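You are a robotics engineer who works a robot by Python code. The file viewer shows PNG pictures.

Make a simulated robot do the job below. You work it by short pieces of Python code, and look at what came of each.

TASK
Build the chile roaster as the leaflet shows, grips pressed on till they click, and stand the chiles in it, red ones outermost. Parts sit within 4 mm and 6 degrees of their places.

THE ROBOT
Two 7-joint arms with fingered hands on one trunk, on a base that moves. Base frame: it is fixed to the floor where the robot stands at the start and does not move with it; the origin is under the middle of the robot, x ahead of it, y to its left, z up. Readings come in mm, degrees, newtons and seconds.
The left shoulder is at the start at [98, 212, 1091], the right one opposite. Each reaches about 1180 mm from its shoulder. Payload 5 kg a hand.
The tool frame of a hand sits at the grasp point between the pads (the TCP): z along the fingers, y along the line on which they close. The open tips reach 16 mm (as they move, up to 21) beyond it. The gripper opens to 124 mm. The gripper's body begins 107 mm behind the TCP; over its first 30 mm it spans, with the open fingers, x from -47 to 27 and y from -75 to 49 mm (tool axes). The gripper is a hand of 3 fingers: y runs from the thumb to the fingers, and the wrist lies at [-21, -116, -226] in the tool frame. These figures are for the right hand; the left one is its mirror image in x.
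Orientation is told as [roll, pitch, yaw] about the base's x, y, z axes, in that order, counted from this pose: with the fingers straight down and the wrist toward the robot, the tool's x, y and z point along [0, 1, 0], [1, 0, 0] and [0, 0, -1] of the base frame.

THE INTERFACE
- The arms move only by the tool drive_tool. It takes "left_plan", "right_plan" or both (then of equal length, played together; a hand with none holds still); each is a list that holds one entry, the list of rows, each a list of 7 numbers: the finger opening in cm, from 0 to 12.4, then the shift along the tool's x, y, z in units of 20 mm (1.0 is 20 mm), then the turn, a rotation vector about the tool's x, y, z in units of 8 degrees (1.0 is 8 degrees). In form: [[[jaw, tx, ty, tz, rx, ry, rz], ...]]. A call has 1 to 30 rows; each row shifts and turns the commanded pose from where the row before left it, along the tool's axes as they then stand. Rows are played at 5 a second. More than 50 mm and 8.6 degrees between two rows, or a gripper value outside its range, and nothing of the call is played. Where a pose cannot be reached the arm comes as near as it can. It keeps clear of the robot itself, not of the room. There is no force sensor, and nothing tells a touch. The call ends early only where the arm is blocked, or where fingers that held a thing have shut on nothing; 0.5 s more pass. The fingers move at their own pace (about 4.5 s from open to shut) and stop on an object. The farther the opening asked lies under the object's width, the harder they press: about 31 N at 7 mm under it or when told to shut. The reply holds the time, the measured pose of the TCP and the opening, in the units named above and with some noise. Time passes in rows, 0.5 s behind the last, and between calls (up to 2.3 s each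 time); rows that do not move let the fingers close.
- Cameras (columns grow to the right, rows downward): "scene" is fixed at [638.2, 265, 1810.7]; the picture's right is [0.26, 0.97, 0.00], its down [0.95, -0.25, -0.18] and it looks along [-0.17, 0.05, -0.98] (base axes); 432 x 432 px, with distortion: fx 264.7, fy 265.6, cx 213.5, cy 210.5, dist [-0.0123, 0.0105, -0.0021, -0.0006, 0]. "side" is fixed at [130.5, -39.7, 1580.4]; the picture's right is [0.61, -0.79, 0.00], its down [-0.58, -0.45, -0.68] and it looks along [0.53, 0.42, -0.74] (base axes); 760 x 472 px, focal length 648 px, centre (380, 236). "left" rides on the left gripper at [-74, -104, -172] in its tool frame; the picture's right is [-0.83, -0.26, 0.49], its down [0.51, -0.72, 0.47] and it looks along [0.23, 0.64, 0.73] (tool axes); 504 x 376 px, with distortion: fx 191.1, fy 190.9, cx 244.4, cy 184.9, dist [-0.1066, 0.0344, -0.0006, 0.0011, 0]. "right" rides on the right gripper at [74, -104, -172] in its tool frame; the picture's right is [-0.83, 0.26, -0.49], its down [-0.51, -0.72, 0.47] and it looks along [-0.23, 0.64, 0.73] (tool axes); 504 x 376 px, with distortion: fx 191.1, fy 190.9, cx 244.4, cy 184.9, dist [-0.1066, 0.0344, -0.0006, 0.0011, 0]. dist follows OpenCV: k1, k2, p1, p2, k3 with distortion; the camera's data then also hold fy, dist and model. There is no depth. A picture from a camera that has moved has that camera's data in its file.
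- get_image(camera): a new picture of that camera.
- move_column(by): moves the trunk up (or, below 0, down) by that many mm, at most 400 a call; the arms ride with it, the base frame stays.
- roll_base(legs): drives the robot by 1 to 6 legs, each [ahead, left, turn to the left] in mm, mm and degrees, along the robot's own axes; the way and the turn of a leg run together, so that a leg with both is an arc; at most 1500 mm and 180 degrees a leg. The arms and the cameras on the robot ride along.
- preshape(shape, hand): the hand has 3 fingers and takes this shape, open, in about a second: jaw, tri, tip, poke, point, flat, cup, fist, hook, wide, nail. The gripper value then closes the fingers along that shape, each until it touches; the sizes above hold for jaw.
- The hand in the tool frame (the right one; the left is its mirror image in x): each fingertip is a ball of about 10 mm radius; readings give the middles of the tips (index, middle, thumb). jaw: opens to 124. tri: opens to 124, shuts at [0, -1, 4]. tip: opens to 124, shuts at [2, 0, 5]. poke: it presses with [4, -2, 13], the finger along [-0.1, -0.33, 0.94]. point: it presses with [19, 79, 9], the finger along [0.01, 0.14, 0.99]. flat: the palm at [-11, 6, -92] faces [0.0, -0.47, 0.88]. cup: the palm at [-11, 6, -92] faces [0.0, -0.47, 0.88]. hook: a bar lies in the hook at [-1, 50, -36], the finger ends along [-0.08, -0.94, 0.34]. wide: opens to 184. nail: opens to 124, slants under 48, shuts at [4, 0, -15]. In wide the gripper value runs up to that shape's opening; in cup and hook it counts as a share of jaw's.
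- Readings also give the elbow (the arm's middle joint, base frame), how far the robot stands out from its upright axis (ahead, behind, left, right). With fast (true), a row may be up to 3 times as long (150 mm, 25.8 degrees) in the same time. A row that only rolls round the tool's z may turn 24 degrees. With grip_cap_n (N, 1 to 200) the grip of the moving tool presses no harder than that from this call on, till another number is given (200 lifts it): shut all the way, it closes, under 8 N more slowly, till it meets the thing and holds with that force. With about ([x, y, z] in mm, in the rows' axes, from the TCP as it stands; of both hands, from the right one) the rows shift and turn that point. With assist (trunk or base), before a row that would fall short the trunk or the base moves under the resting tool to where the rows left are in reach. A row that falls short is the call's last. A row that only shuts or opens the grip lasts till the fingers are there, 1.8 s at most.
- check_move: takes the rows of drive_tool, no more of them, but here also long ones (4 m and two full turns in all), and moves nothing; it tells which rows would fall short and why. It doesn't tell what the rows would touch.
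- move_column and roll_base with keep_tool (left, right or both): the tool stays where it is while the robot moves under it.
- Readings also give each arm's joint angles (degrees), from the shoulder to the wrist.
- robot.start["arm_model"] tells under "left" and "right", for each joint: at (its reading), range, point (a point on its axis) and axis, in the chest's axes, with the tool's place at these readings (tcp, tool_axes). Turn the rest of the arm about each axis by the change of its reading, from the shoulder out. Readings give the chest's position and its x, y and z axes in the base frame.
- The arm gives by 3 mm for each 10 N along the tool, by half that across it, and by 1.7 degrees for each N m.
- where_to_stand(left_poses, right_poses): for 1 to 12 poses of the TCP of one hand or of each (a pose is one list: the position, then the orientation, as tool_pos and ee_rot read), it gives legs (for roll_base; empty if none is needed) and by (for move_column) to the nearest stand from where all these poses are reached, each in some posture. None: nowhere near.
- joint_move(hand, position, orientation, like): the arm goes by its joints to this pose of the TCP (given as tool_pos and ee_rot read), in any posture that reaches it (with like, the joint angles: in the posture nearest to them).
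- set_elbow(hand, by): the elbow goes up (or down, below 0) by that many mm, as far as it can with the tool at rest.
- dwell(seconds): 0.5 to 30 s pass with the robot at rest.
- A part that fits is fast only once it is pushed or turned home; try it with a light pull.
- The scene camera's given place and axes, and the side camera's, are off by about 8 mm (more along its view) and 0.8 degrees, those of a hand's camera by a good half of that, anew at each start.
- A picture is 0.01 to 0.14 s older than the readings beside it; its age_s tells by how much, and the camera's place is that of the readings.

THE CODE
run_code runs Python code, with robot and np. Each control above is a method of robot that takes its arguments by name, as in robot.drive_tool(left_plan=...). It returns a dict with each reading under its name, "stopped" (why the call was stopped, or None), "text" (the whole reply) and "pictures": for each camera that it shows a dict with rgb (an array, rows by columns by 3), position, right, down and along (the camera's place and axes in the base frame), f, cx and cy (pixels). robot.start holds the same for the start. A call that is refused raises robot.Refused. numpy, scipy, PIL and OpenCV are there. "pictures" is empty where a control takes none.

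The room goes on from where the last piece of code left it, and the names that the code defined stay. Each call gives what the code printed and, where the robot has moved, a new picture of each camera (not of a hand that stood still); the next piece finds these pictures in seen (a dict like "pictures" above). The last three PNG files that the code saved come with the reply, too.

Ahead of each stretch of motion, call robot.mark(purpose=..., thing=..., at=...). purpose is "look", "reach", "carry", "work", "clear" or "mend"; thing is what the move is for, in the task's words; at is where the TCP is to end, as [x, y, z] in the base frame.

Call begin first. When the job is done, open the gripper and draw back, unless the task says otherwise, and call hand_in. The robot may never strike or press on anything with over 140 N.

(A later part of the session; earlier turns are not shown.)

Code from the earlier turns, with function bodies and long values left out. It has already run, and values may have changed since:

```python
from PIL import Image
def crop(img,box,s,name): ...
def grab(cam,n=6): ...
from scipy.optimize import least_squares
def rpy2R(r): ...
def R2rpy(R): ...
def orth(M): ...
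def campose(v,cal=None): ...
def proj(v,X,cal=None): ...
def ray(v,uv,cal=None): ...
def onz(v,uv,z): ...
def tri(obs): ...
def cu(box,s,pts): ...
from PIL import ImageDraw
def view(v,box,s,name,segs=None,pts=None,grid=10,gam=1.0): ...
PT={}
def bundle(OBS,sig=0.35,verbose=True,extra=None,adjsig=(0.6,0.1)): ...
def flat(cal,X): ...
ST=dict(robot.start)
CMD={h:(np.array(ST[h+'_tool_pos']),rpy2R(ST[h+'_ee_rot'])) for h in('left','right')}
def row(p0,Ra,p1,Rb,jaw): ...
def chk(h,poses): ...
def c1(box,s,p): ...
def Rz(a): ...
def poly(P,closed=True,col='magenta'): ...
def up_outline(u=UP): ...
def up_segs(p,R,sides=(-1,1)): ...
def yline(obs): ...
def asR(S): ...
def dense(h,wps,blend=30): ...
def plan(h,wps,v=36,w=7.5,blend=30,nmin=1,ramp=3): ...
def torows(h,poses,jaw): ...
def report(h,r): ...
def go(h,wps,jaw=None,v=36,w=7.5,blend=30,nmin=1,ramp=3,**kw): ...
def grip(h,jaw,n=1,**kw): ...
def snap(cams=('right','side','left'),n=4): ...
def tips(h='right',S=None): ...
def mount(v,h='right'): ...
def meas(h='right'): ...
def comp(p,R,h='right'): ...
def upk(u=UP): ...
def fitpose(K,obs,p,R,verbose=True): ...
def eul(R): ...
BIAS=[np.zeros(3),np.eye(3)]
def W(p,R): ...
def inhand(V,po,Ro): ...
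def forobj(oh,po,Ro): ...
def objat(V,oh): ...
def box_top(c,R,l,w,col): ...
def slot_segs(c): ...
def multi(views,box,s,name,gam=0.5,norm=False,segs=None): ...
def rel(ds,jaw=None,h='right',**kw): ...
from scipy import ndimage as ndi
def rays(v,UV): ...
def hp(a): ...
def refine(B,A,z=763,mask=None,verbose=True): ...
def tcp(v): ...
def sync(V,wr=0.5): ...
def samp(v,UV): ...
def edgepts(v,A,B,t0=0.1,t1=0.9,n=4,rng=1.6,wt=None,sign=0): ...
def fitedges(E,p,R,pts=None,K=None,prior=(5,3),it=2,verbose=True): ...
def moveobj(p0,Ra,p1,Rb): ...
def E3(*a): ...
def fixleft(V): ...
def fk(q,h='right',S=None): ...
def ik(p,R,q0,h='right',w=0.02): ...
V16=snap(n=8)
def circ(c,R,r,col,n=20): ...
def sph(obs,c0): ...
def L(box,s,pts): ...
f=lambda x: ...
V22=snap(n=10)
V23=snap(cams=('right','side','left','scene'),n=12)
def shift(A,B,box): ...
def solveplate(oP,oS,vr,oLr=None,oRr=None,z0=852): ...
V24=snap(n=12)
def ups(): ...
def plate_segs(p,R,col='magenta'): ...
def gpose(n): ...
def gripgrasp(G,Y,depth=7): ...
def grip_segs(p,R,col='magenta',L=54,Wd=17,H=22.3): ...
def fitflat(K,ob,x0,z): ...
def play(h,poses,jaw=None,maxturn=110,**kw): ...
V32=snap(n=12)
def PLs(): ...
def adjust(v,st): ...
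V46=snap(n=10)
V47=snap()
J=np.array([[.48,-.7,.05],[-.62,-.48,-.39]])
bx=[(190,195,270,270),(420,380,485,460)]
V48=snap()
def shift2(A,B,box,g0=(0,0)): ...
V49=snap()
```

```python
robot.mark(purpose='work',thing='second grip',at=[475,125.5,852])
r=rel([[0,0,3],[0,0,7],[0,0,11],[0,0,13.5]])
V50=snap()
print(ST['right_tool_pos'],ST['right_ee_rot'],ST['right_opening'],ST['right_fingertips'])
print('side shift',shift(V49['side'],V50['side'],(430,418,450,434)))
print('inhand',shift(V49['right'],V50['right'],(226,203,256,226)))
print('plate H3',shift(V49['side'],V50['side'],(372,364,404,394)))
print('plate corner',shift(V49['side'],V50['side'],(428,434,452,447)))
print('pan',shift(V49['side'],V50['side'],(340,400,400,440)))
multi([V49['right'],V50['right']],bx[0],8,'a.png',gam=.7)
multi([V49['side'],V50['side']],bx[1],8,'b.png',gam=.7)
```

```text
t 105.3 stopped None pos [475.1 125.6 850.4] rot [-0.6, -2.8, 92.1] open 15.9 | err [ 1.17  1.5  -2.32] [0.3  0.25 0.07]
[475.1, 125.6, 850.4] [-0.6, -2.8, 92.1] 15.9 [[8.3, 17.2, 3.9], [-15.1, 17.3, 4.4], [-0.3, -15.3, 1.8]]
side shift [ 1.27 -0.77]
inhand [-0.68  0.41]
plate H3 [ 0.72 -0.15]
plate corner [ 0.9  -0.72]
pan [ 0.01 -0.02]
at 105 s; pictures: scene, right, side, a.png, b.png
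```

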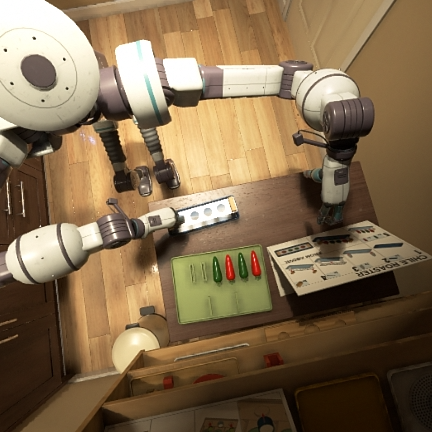

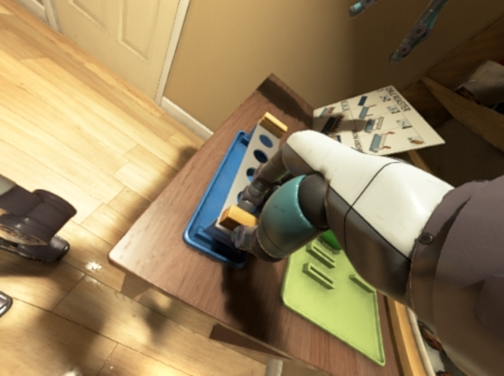

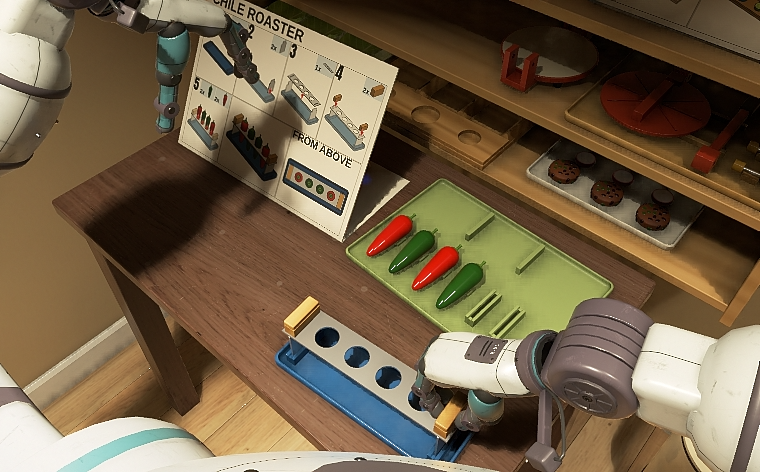

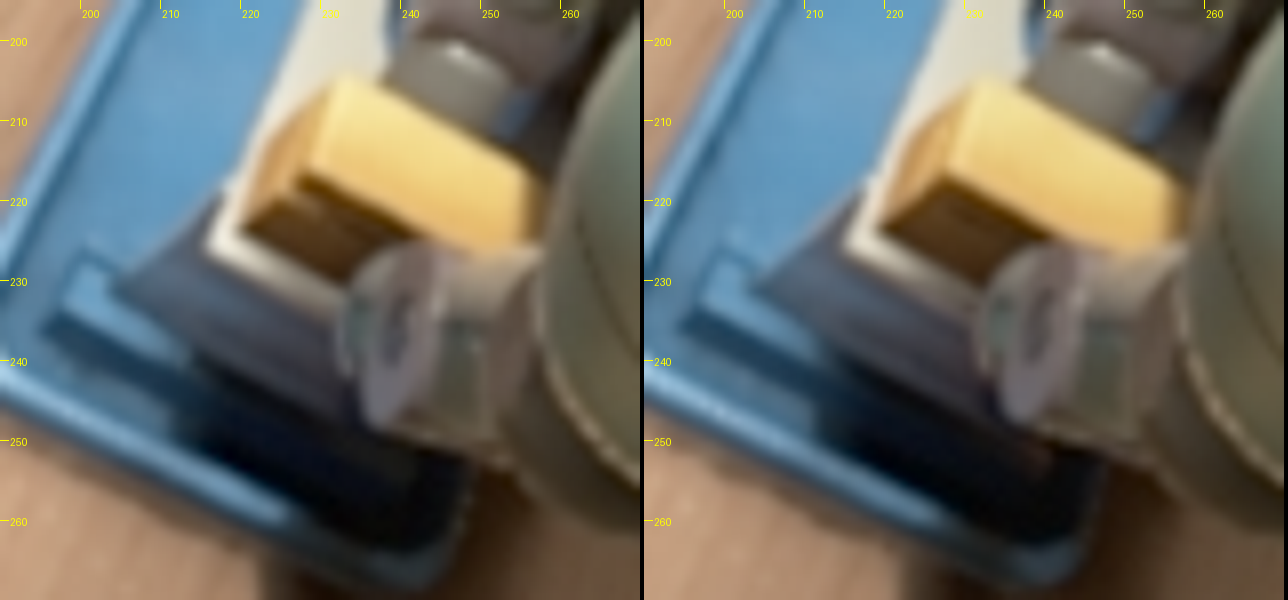

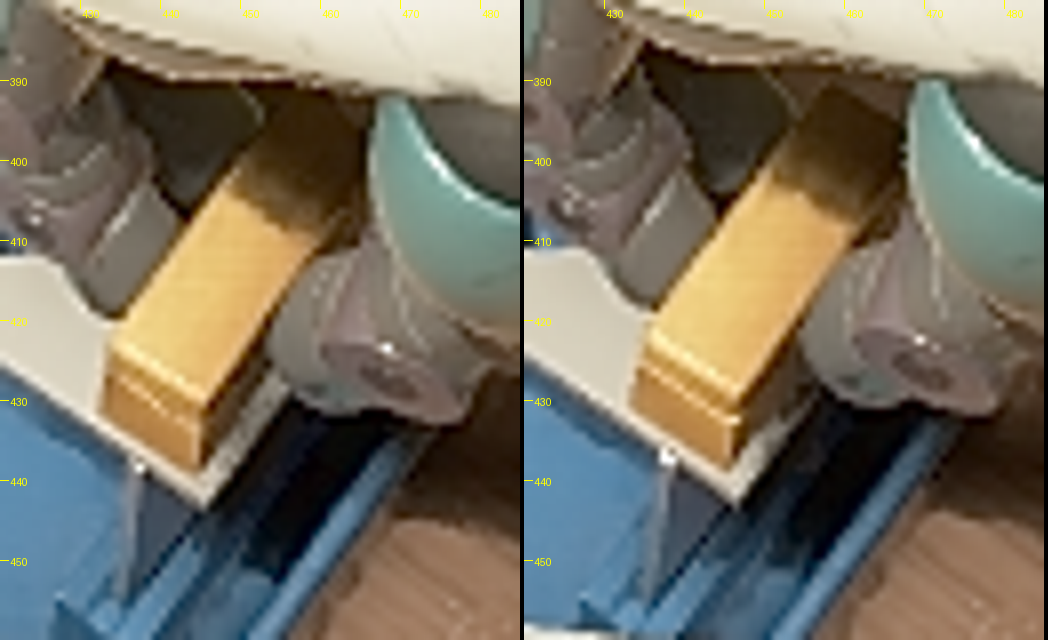

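```python
robot.mark(purpose='work',thing='second grip',at=[475,125.7,848])
r=rel([[0,0.2,-2],[0,0.4,-4.5],[0,0.4,-6.5]])
robot.mark(purpose='clear',thing='second grip',at=[475,125.7,910])
r=play('right',[(CMD['right'][0]+[0,0,1.0],CMD['right'][1])]*2,[20,28])
r=grip('right',28,1)
print(ST['right_fingertips'])
r=rel([[0,0,4],[0,0,14],[0,0,32],[0,0,52],[0,0,64]])
V51=snap()
print('plate H3',shift(V46['side'],V51['side'],(372,364,404,394)))
print('plate corner',shift(V49['side'],V51['side'],(428,434,452,447)))
print('pan',shift(V46['side'],V51['side'],(340,400,400,440)))
view(V51['side'],(260,280,500,472),5,'a.png',gam=.8)
view(V51['right'],(150,110,310,300),5,'b.png',gam=.8)
```

```text
t 106.1 stopped None pos [473.8 124.4 848.2] rot [-0.6, -2.9, 92.1] open 16.2 | err [-0.13 -0.1   1.98] [0.4  0.25 0.07]
t 107.6 stopped None pos [473.9 125.8 848.1] rot [-0.5, -2.7, 92.1] open 28.7 | err [-0.03  1.3   0.88] [0.19 0.34 0.07]
t 107.9 stopped None pos [473.9 125.8 848.1] rot [-0.5, -2.7, 92.1] open 28.2 | err [-0.03  1.3   0.88] [0.19 0.34 0.07]
[[7.4, 23.2, 4.0], [-15.2, 23.7, 5.1], [0.4, -24.2, 3.8]]
t 109.4 stopped None pos [473.7 124.9 910.9] rot [-0.6, -2.7, 92.1] open 28.2 | err [-0.23  0.4  -0.32] [0.2  0.24 0.06]
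plate H3 [0.01 0.05]
plate corner [0.45 0.29]
pan [0.01 0.  ]
at 109 s; pictures: scene, right, side, a.png, b.png
```

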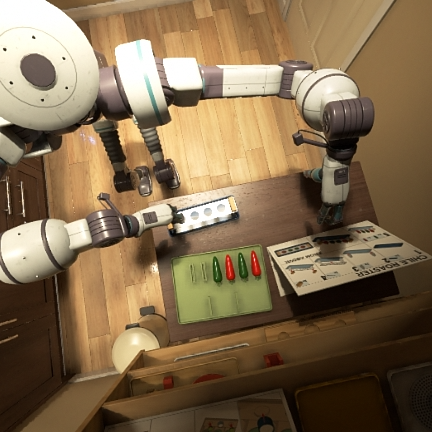

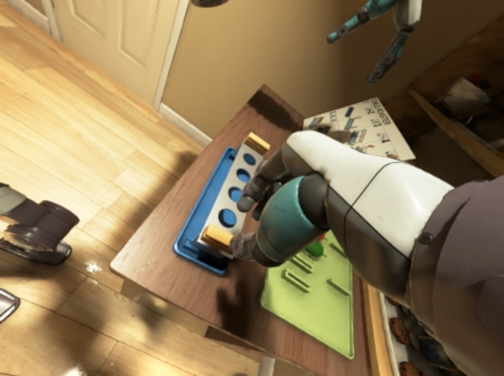

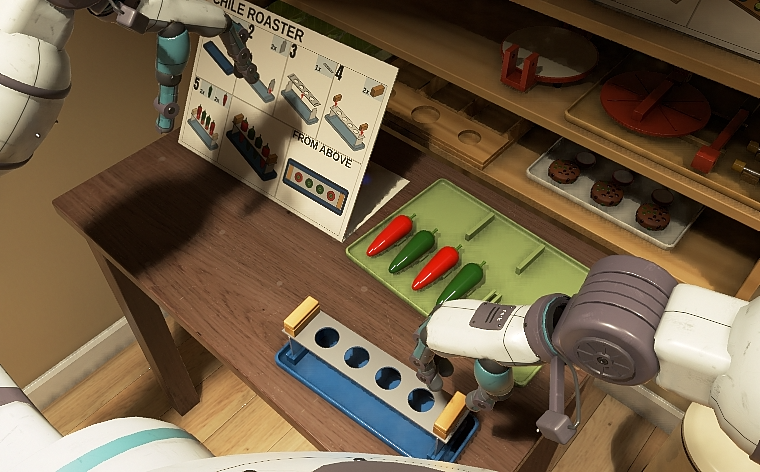

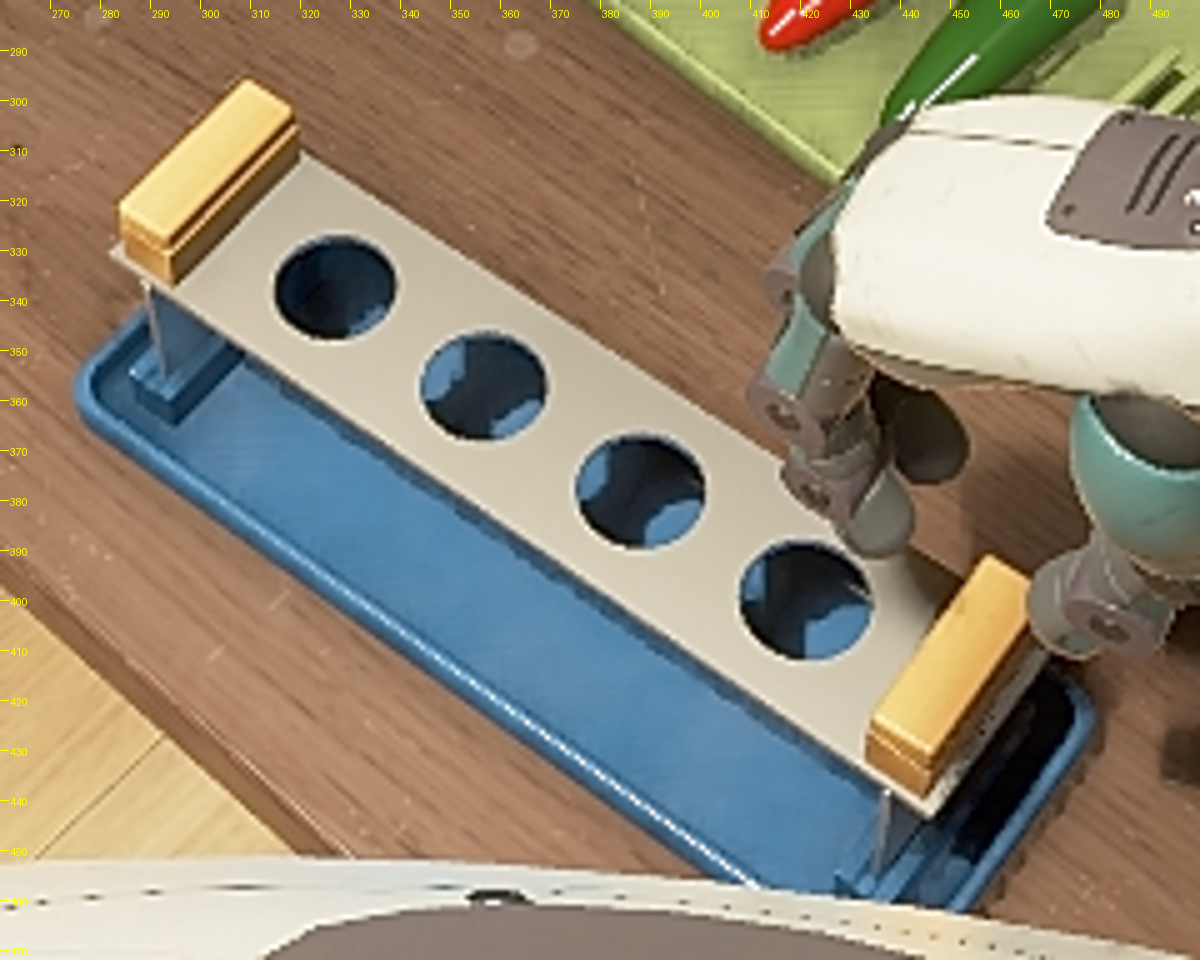

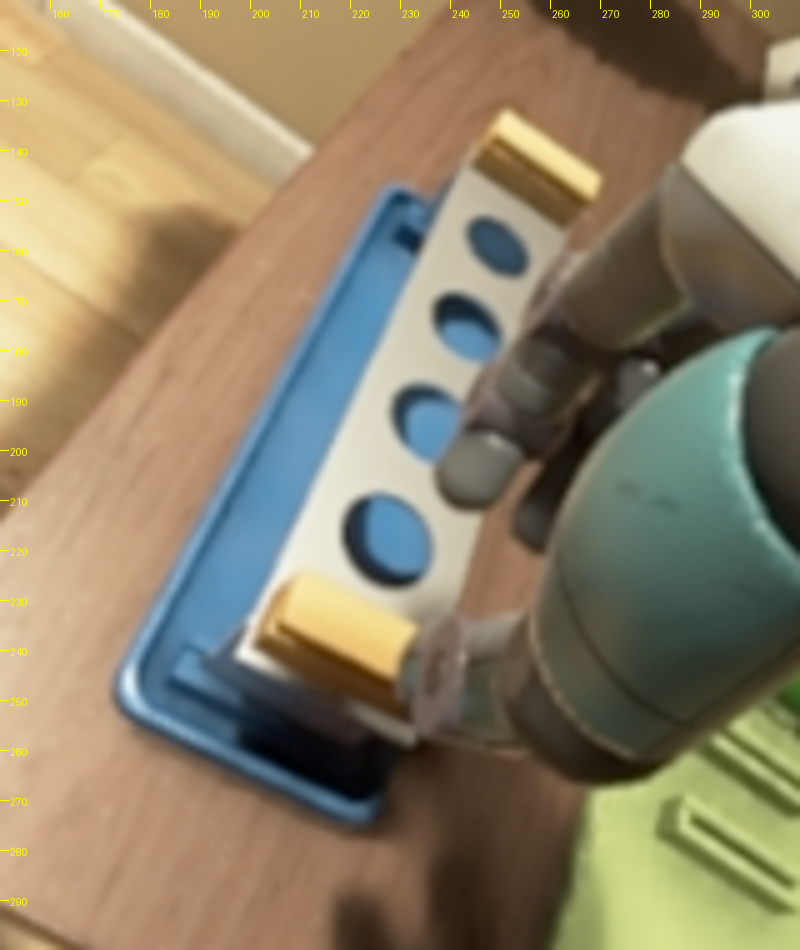

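```python
view(V50['side'],(350,195,510,325),8,'a.png',gam=.8)
view(V50['side'],(175,80,375,230),6.5,'b.png',gam=1)
view(V51['left'],(0,0,504,376),2.4,'c.png',gam=.8,grid=50)
print(BIAS)
```

```text
[array([-0.12,  1.9 ,  1.42]), array([[ 1., -0.,  0.],
       [ 0.,  1., -0.],
       [-0.,  0.,  1.]])]
at 109 s; pictures: a.png, b.png, c.png
```

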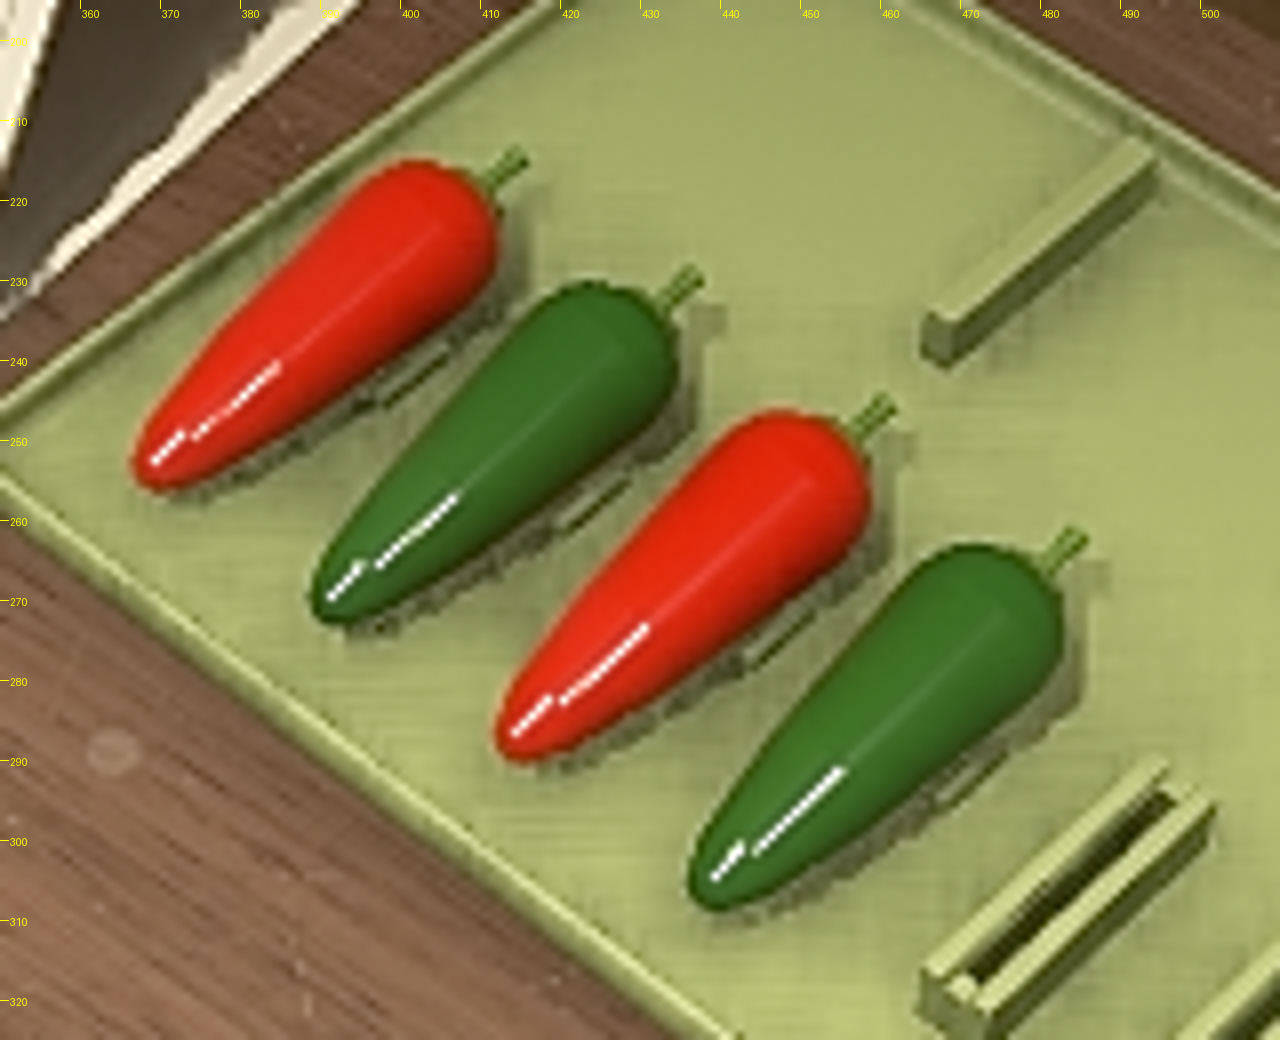

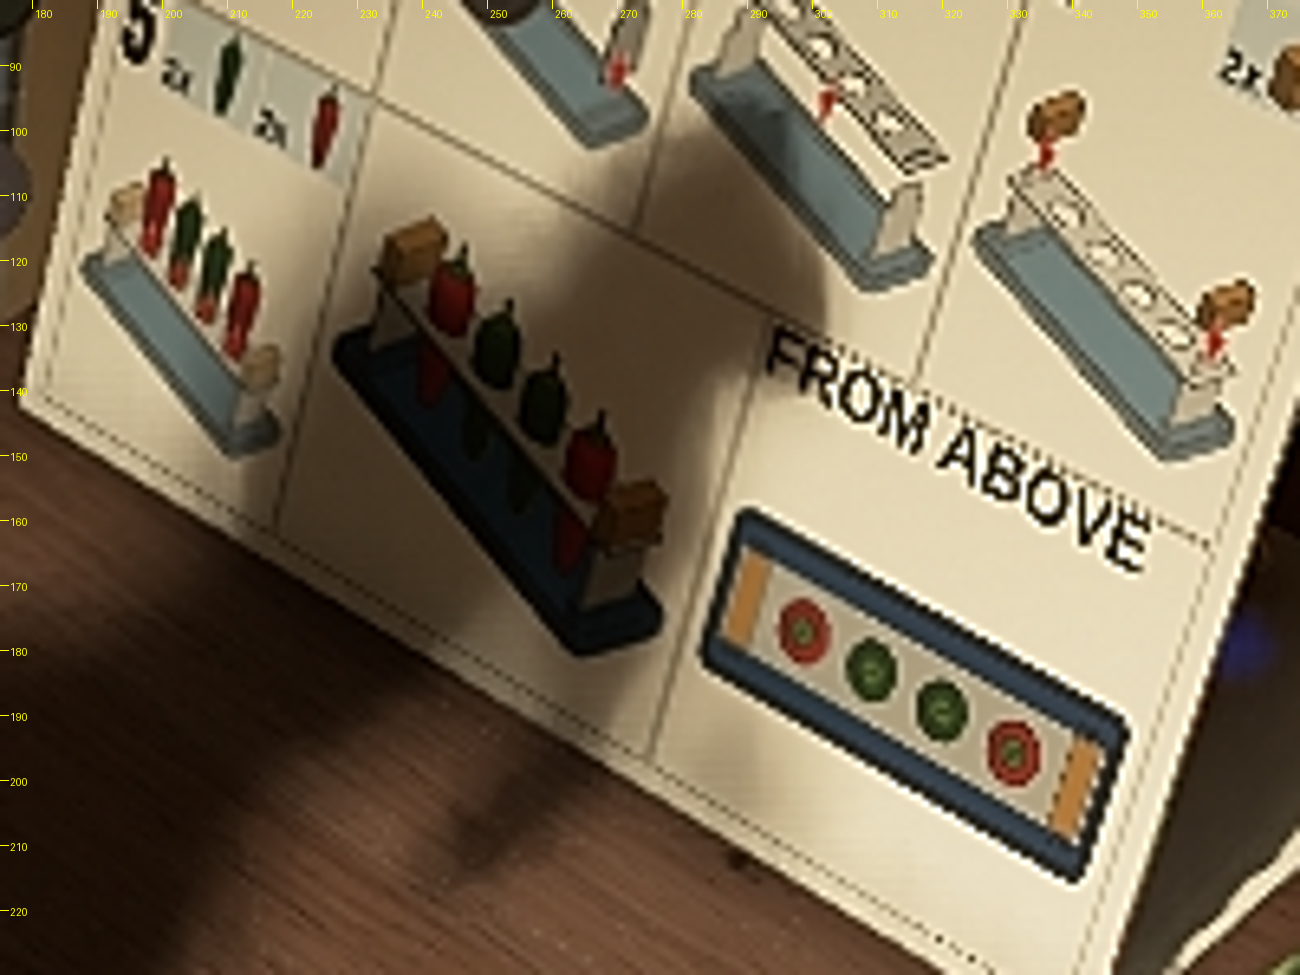

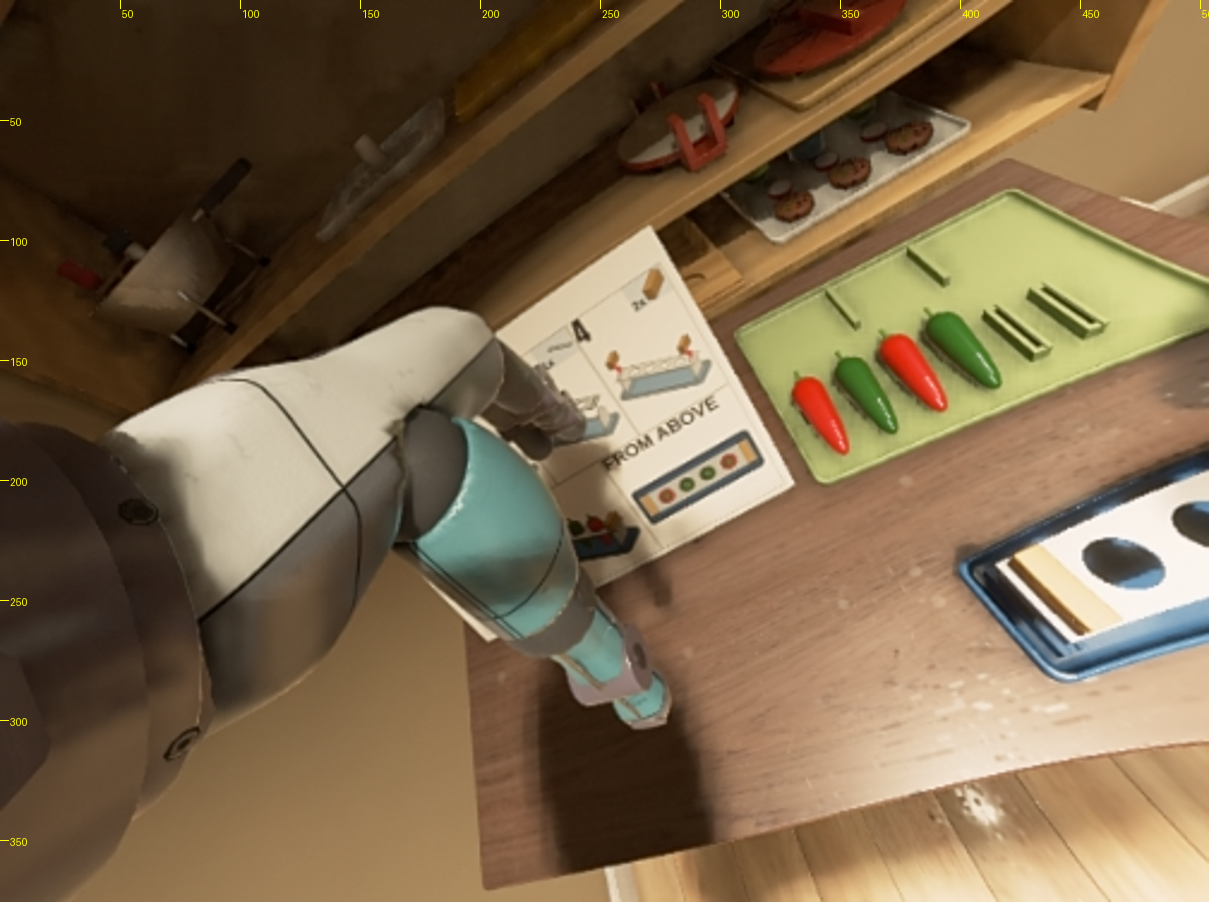

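```python
names=[n for n in globals() if n[0]=='V' and n[1:].isdigit()]
names.sort(key=lambda n:int(n[1:]))
ims=[]
CH0=np.array([[705,250,778],[710,300,778],[716,350,778],[721,400,778]],float)
for n in names:
    V=globals()[n]
    if not isinstance(V,dict) or 'right' not in V: continue
    v=V['right']; u=proj(v,CH0).mean(0)
    im=Image.fromarray(np.clip(v['rgb'],0,255).astype(np.uint8)).crop((int(u[0]-80),int(u[1]-80),int(u[0]+80),int(u[1]+80)))
    ImageDraw.Draw(im).text((2,2),n,fill='white'); ims.append(np.array(im.resize((160,160))))
while len(ims)%9: ims.append(np.zeros((160,160,3),np.uint8))
Image.fromarray(np.vstack([np.hstack(ims[i:i+9]) for i in range(0,len(ims),9)])).save('a.png')
print(list(PT.keys()))
print([n for n in names if 'right' in globals()[n] and 'adj' in globals()[n]['right']])
```

```text
['A', 'B', 'C', 'D', 'G1bnl', 'G1fl', 'G1fr', 'G1nl', 'G1nr', 'G2bnl', 'G2fl', 'G2fr', 'G2nl', 'G2nr', 'H1', 'H2', 'H3', 'H4', 'K1', 'K2', 'Lb', 'Lbr', 'Ltr', 'PLf', 'PLfl', 'PLfr', 'PLn', 'PLnl', 'PLnr', 'PRf', 'PRfl', 'PRfr', 'SLf', 'SLn', 'SRf', 'SRn', 'T1', 'T2', 'T3', 'Tnl', 'U1f', 'U1n', 'U2f', 'U2n', 'PRn', 'PRnl', 'PRnr']
['V0', 'V1', 'V2', 'V3', 'V4', 'V5', 'V6', 'V7', 'V8', 'V9', 'V12', 'V13', 'V14', 'V15', 'V16', 'V23', 'V24', 'V32', 'V45', 'V46']
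at 109 s; pictures: a.png
```

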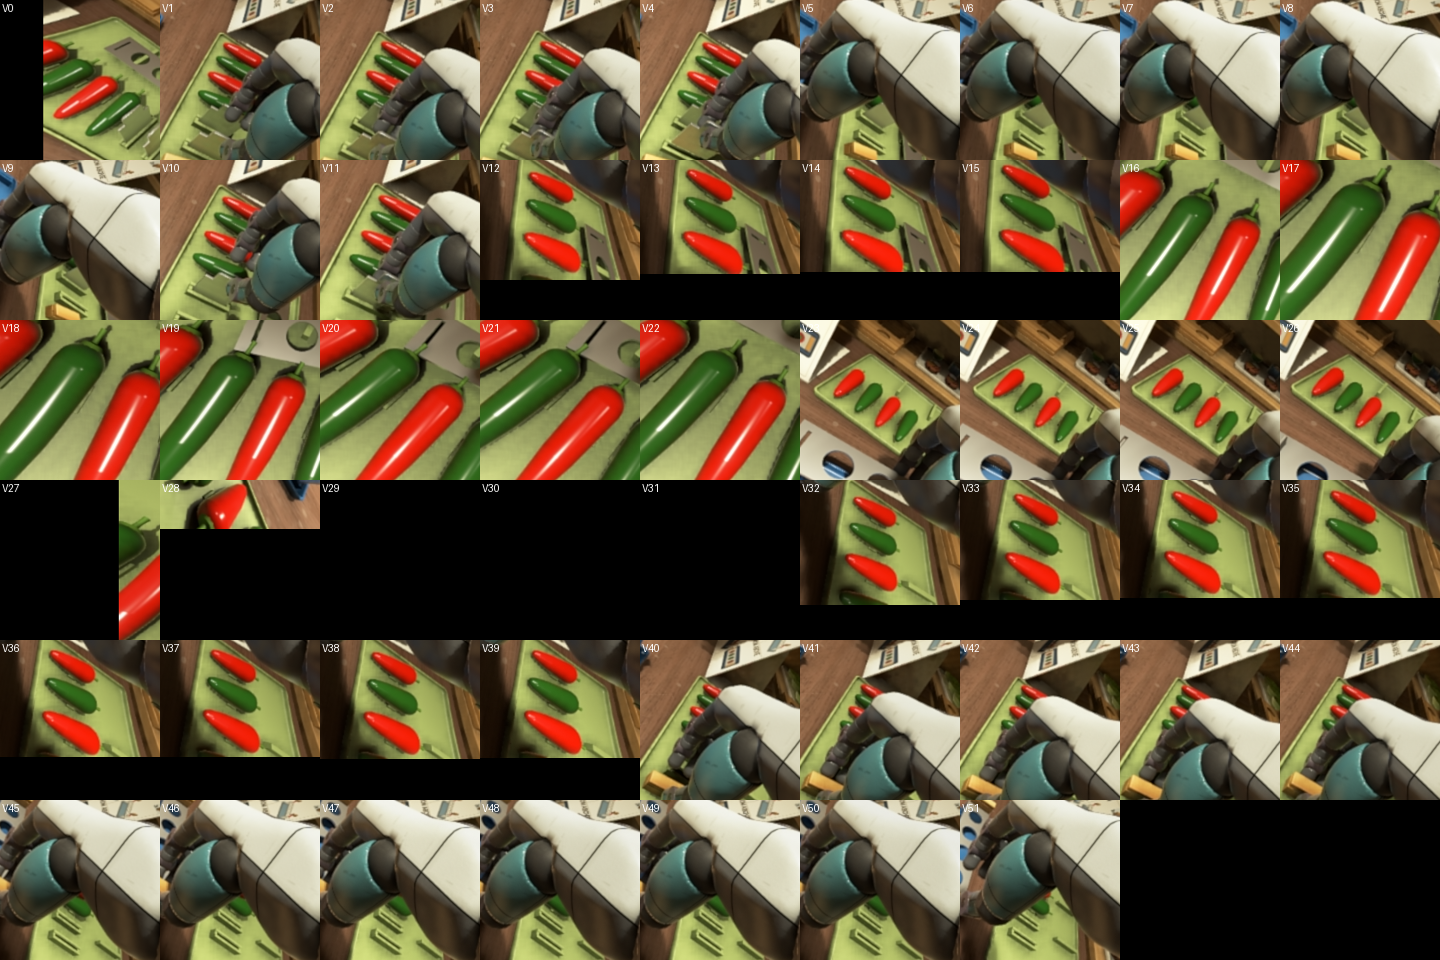

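```python
view(V16['right'],(0,0,504,376),2.6,'a.png',gam=.8,grid=20)
view(V22['right'],(0,0,504,376),2.6,'b.png',gam=.8,grid=20)
u=proj(V32['right'],CH0).mean(0);u2=proj(V23['right'],CH0).mean(0)
multi([V32['right'],V23['right']],[(int(u[0]-60),int(u[1]-70),int(u[0]+60),376),(int(u2[0]-60),int(u2[1]-60),int(u2[0]+60),int(u2[1]+60))],6,'c.png',gam=.7)
```

```text
at 109 s; pictures: a.png, b.png, c.png
```

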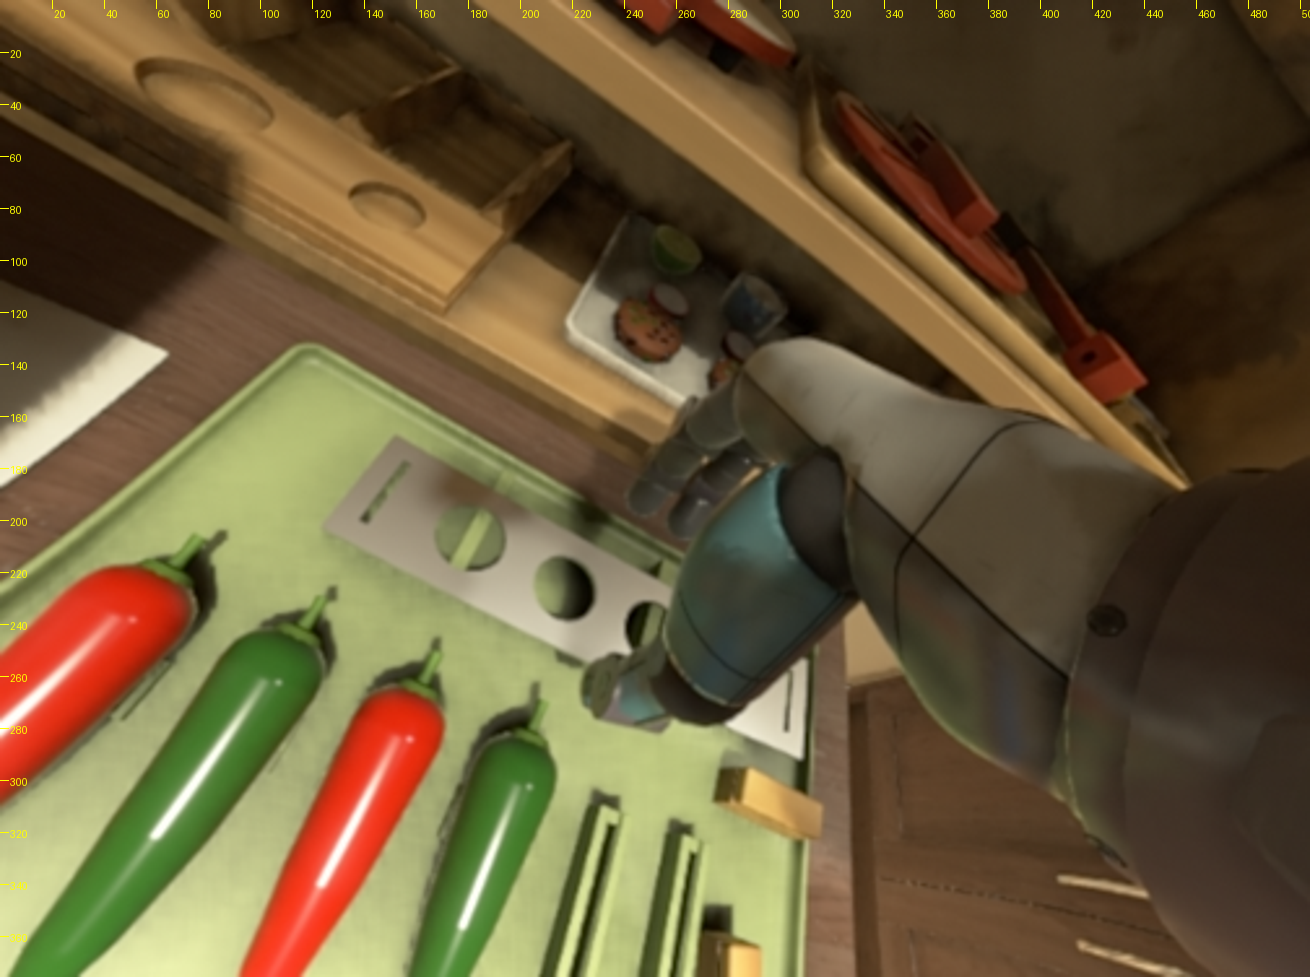

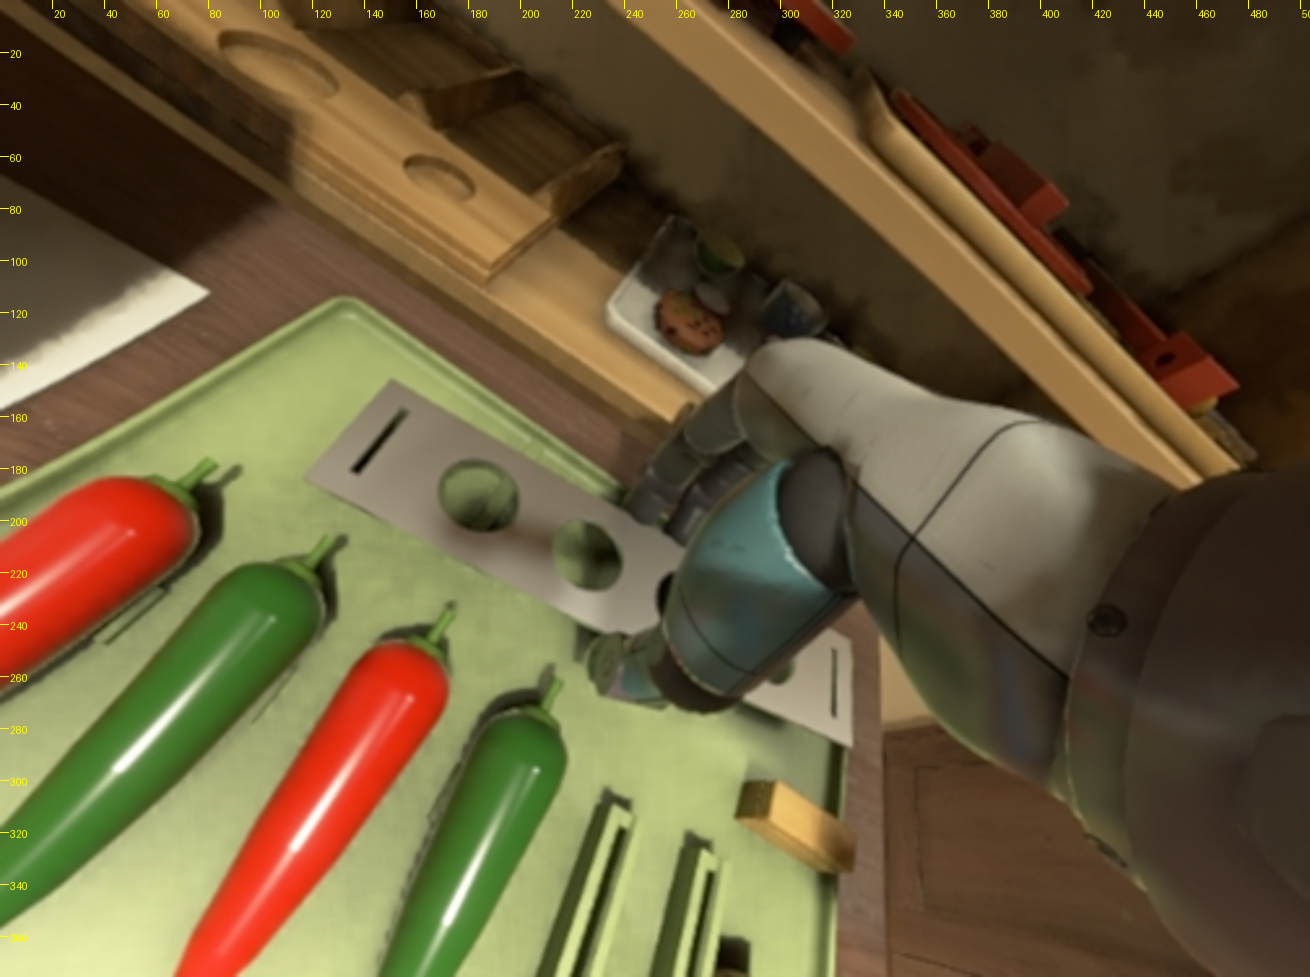

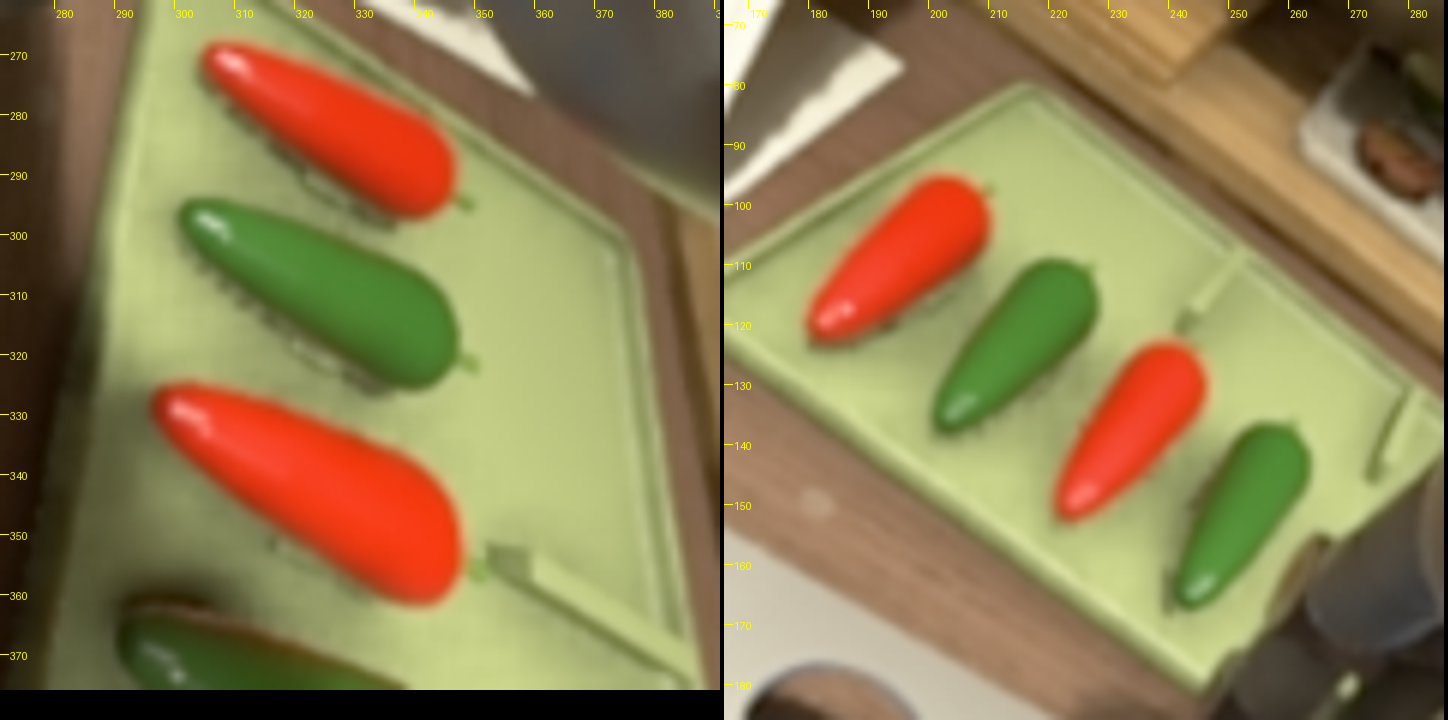

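```python
import cv2
def cmask(v,col,up=4):
    a=np.asarray(v['rgb'],np.float32); a=cv2.resize(a,None,fx=up,fy=up,interpolation=cv2.INTER_CUBIC); R_,G_,B_=a[...,0],a[...,1],a[...,2]
    if col=='r': m=(G_<0.56*R_)&(B_<0.42*R_)&(R_>50)
    else: m=(R_<0.79*G_)&(B_<0.7*G_)&(G_>25)
    return m.astype(np.uint8)
def contour(v,col,X,up=4,step=6):
    m=cmask(v,col,up); m=cv2.morphologyEx(m,cv2.MORPH_OPEN,cv2.getStructuringElement(cv2.MORPH_ELLIPSE,(5,5)))
    m=ndi.binary_fill_holes(cv2.morphologyEx(m,cv2.MORPH_CLOSE,cv2.getStructuringElement(cv2.MORPH_ELLIPSE,(9,9)))).astype(np.uint8)
    m=cv2.morphologyEx(m,cv2.MORPH_OPEN,cv2.getStructuringElement(cv2.MORPH_ELLIPSE,(17,17)))
    lab,n=ndi.label(m); u=(proj(v,X)[0]*up).astype(int)
    if not(0<=u[0]<m.shape[1] and 0<=u[1]<m.shape[0]) or lab[u[1],u[0]]==0: return np.zeros((0,2))
    c=max(cv2.findContours((lab==lab[u[1],u[0]]).astype(np.uint8),cv2.RETR_EXTERNAL,cv2.CHAIN_APPROX_NONE)[0],key=len)[:,0,:]
    c=c[::max(step,len(c)//90)]; c=(c+.5)/up
    h,w=np.asarray(v['rgb']).shape[:2]
    return c[(c[:,0]>2)&(c[:,1]>2)&(c[:,0]<w-2)&(c[:,1]<h-2)]
def rays(v,U):
    r=[ray(v,u) for u in U]; return r[0][0],np.array([d for _,d in r])
KN=np.array([0,.15,.35,.6,.8,1.]); TT=np.linspace(0,1,61)
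def sres(A,B,rad,o,D):
    C=A+TT[:,None]*(B-A)-o; rr=np.interp(TT,KN,rad)
    d=np.sqrt(np.maximum((C**2).sum(1)[None]-(D@C.T)**2,0))-rr[None]
    return d.min(1)
V51['scene']=grab('scene',2); fixleft(V51)
COL='grgr'; tu=np.array([np.cos(np.radians(-6.4)),np.sin(np.radians(-6.4)),0])
CH={}
VS=[V50['side'],V51['left'],V23['right'],V24['right'],V32['right'],V22['right'],V51['scene']]
for i in range(4):
    c=CH0[i]; Os=[]
    for v in VS:
        U=contour(v,COL[i],c+10*tu)
        if len(U)>10 and not(i==0 and v is V32['right']): Os.append((v,U)+rays(v,U))
    f=lambda x:np.concatenate([sres(x[:3],x[3:6],x[6:],o,D)*(2 if v['cam']=='side' else .5 if v['cam']=='scene' else 1) for v,U,o,D in Os])
    s=least_squares(f,np.r_[c-45*tu-[0,0,8],c+30*tu,6,10,13,16,17,18],loss='soft_l1',f_scale=.5)
    CH[i]=s.x; d=s.x[3:6]-s.x[:3]
    print(i,s.x,'L',np.linalg.norm(d).round(1),'yaw',np.degrees(np.arctan2(d[1],d[0])).round(1),'pitch',np.degrees(np.arcsin(d[2]/np.linalg.norm(d))).round(1))
    print('   ',[(v['cam'],np.median(sres(s.x[:3],s.x[3:6],s.x[6:],o,D)).round(2),np.std(sres(s.x[:3],s.x[3:6],s.x[6:],o,D)).round(2)) for v,U,o,D in Os])
```

```text
0 [647.01 255.5  770.64 739.53 244.25 781.39   6.56  10.15  12.84  14.47  16.15   1.12] L 93.8 yaw -6.9 pitch 6.6
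    [('side', np.float64(0.27), np.float64(0.25)), ('left', np.float64(-1.37), np.float64(0.78)), ('right', np.float64(-0.34), np.float64(0.85)), ('right', np.float64(-0.31), np.float64(0.89)), ('right', np.float64(-0.09), np.float64(0.85)), ('scene', np.float64(-0.87), np.float64(1.14))]
1 [652.36 305.8  769.98 727.62 296.92 776.79   6.17   9.93  12.6   14.72  15.94  16.87] L 76.1 yaw -6.7 pitch 5.1
    [('side', np.float64(0.1), np.float64(0.24)), ('left', np.float64(0.09), np.float64(0.47)), ('right', np.float64(-0.2), np.float64(0.54)), ('right', np.float64(-0.21), np.float64(0.54)), ('right', np.float64(-0.21), np.float64(0.69)), ('right', np.float64(-0.92), np.float64(1.48)), ('scene', np.float64(-0.51), np.float64(1.2))]
2 [657.61 354.66 770.8  751.05 345.36 780.87   6.64  10.15  12.2   13.98  15.58   1.86] L 94.4 yaw -5.7 pitch 6.1
    [('side', np.float64(0.09), np.float64(0.42)), ('left', np.float64(-0.69), np.float64(0.63)), ('right', np.float64(-0.18), np.float64(0.43)), ('right', np.float64(-0.09), np.float64(0.59)), ('right', np.float64(-0.08), np.float64(0.56)), ('right', np.float64(1.12), np.float64(1.68)), ('scene', np.float64(-0.54), np.float64(1.42))]
3 [663.41 404.82 770.39 756.68 394.91 778.71   6.59  10.53  13.62  15.47  16.91 -10.52] L 94.2 yaw -6.1 pitch 5.1
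    [('side', np.float64(0.05), np.float64(0.33)), ('left', np.float64(0.21), np.float64(0.49)), ('right', np.float64(0.02), np.float64(0.4)), ('right', np.float64(-0.13), np.float64(0.38)), ('right', np.float64(-0.05), np.float64(0.5)), ('right', np.float64(-0.61), np.float64(5.44)), ('scene', np.float64(-0.6), np.float64(1.22))]
at 109 s; pictures: none, as the robot has not moved
```

```python
def axis(yaw,pit): 
    y,p=np.radians([yaw,pit]); return np.array([np.cos(y)*np.cos(p),np.sin(y)*np.cos(p),np.sin(p)])
VS=[V50['side'],V51['left'],V23['right'],V24['right'],V32['right']]
OS={i:[] for i in range(4)}
for i in range(4):
    for v in VS:
        U=contour(v,COL[i],CH0[i]+10*tu)
        if len(U)>10 and not(i==0 and v is V32['right']): OS[i].append((v,U)+rays(v,U))
def f(x):
    L=x[20]; rad=x[21:27]; out=[]
    for i in range(4):
        B=x[5*i:5*i+3]; A=B-L*axis(*x[5*i+3:5*i+5])
        out+=[sres(A,B,rad+(x[27] if COL[i]=='g' else 0),o,D)*(2 if v['cam']=='side' else .7 if v['cam']=='left' else 1) for v,U,o,D in OS[i]]
    return np.concatenate(out)
x0=np.r_[np.concatenate([np.r_[CH[i][:3]+76*axis(-6.5,5.2),-6.5,5.2] for i in range(4)]),76,CH[1][6:],0]
s=least_squares(f,x0,loss='soft_l1',f_scale=.5); print(s.x[:20].reshape(4,5)); print(s.x[20:])
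CL=s.x[20]; CR=s.x[21:27]; CP={i:(s.x[5*i:5*i+3].copy(),axis(*s.x[5*i+3:5*i+5])) for i in range(4)}
def chile_segs(v,B,a,col='magenta'):
    o,_=campose(v); P=[]
    for t in np.linspace(0,1,11):
        c=B-(1-t)*CL*a; r=np.interp(t,KN,CR); d=(c-o)/np.linalg.norm(c-o); e=np.cross(d,[.3,.2,.9]); e/=np.linalg.norm(e); g=np.cross(d,e)
        P+=[c+r*(np.cos(q)*e+np.sin(q)*g) for q in np.linspace(0,6.28,24)]
    P=np.array(P); U=proj(v,P); hidx=cv2.convexHull(U.astype(np.float32),returnPoints=False)[:,0]
    return [(P[hidx[k]],P[hidx[k-1]],col) for k in range(len(hidx))]+[(B+17*a,B+36*a,col)]
vs=[V50['side'],V32['right']]
multi(vs,[(360,205,495,315),(285,260,365,376)],6,'a.png',gam=.8,segs=[sum([chile_segs(v,*CP[i]) for i in range(4)],[]) for v in vs])
v=V16['right']; view(v,(0,190,240,376),5,'b.png',gam=.8,segs=sum([chile_segs(v,*CP[i]) for i in range(4)],[]))
# holes
v=V51['side']; a=cv2.resize(np.asarray(v['rgb'],np.float32),None,fx=6,fy=6,interpolation=cv2.INTER_CUBIC)
lab,n=ndi.label(a[...,0]<118); HO={}
for k,u in enumerate([(327,337),(357,357),(388,378),(421,400)]):
    m=ndi.binary_fill_holes(lab==lab[u[1]*6,u[0]*6]).astype(np.uint8); c=max(cv2.findContours(m,cv2.RETR_EXTERNAL,cv2.CHAIN_APPROX_NONE)[0],key=len)[::5,0,:]
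    P=np.array([onz(v,(q+.5)/6,822.5) for q in c]); s_=least_squares(lambda x:np.linalg.norm(P[:,:2]-x[:2],axis=1)-x[2],np.r_[P[:,:2].mean(0),16],loss='soft_l1',f_scale=.3)
    HO[k+1]=np.r_[s_.x[:2],822.5]; print(k+1,s_.x,s_.fun.std())
```

```text
[[722.3  246.95 778.22  -6.76   6.5 ]
 [729.22 297.37 775.45  -6.35   3.98]
 [733.26 347.75 778.05  -5.64   6.21]
 [739.51 397.56 776.09  -5.17   3.78]]
[76.98  6.68 10.19 12.68 14.59 15.77 16.79 -0.95]
1 [472.57 327.37  16.73] 0.17411292101949358
2 [473.55 275.32  16.75] 0.20496282174774252
3 [474.48 223.14  16.78] 0.18957364656749726
4 [475.52 171.01  16.74] 0.23371485855715726
at 109 s; pictures: a.png, b.png
```

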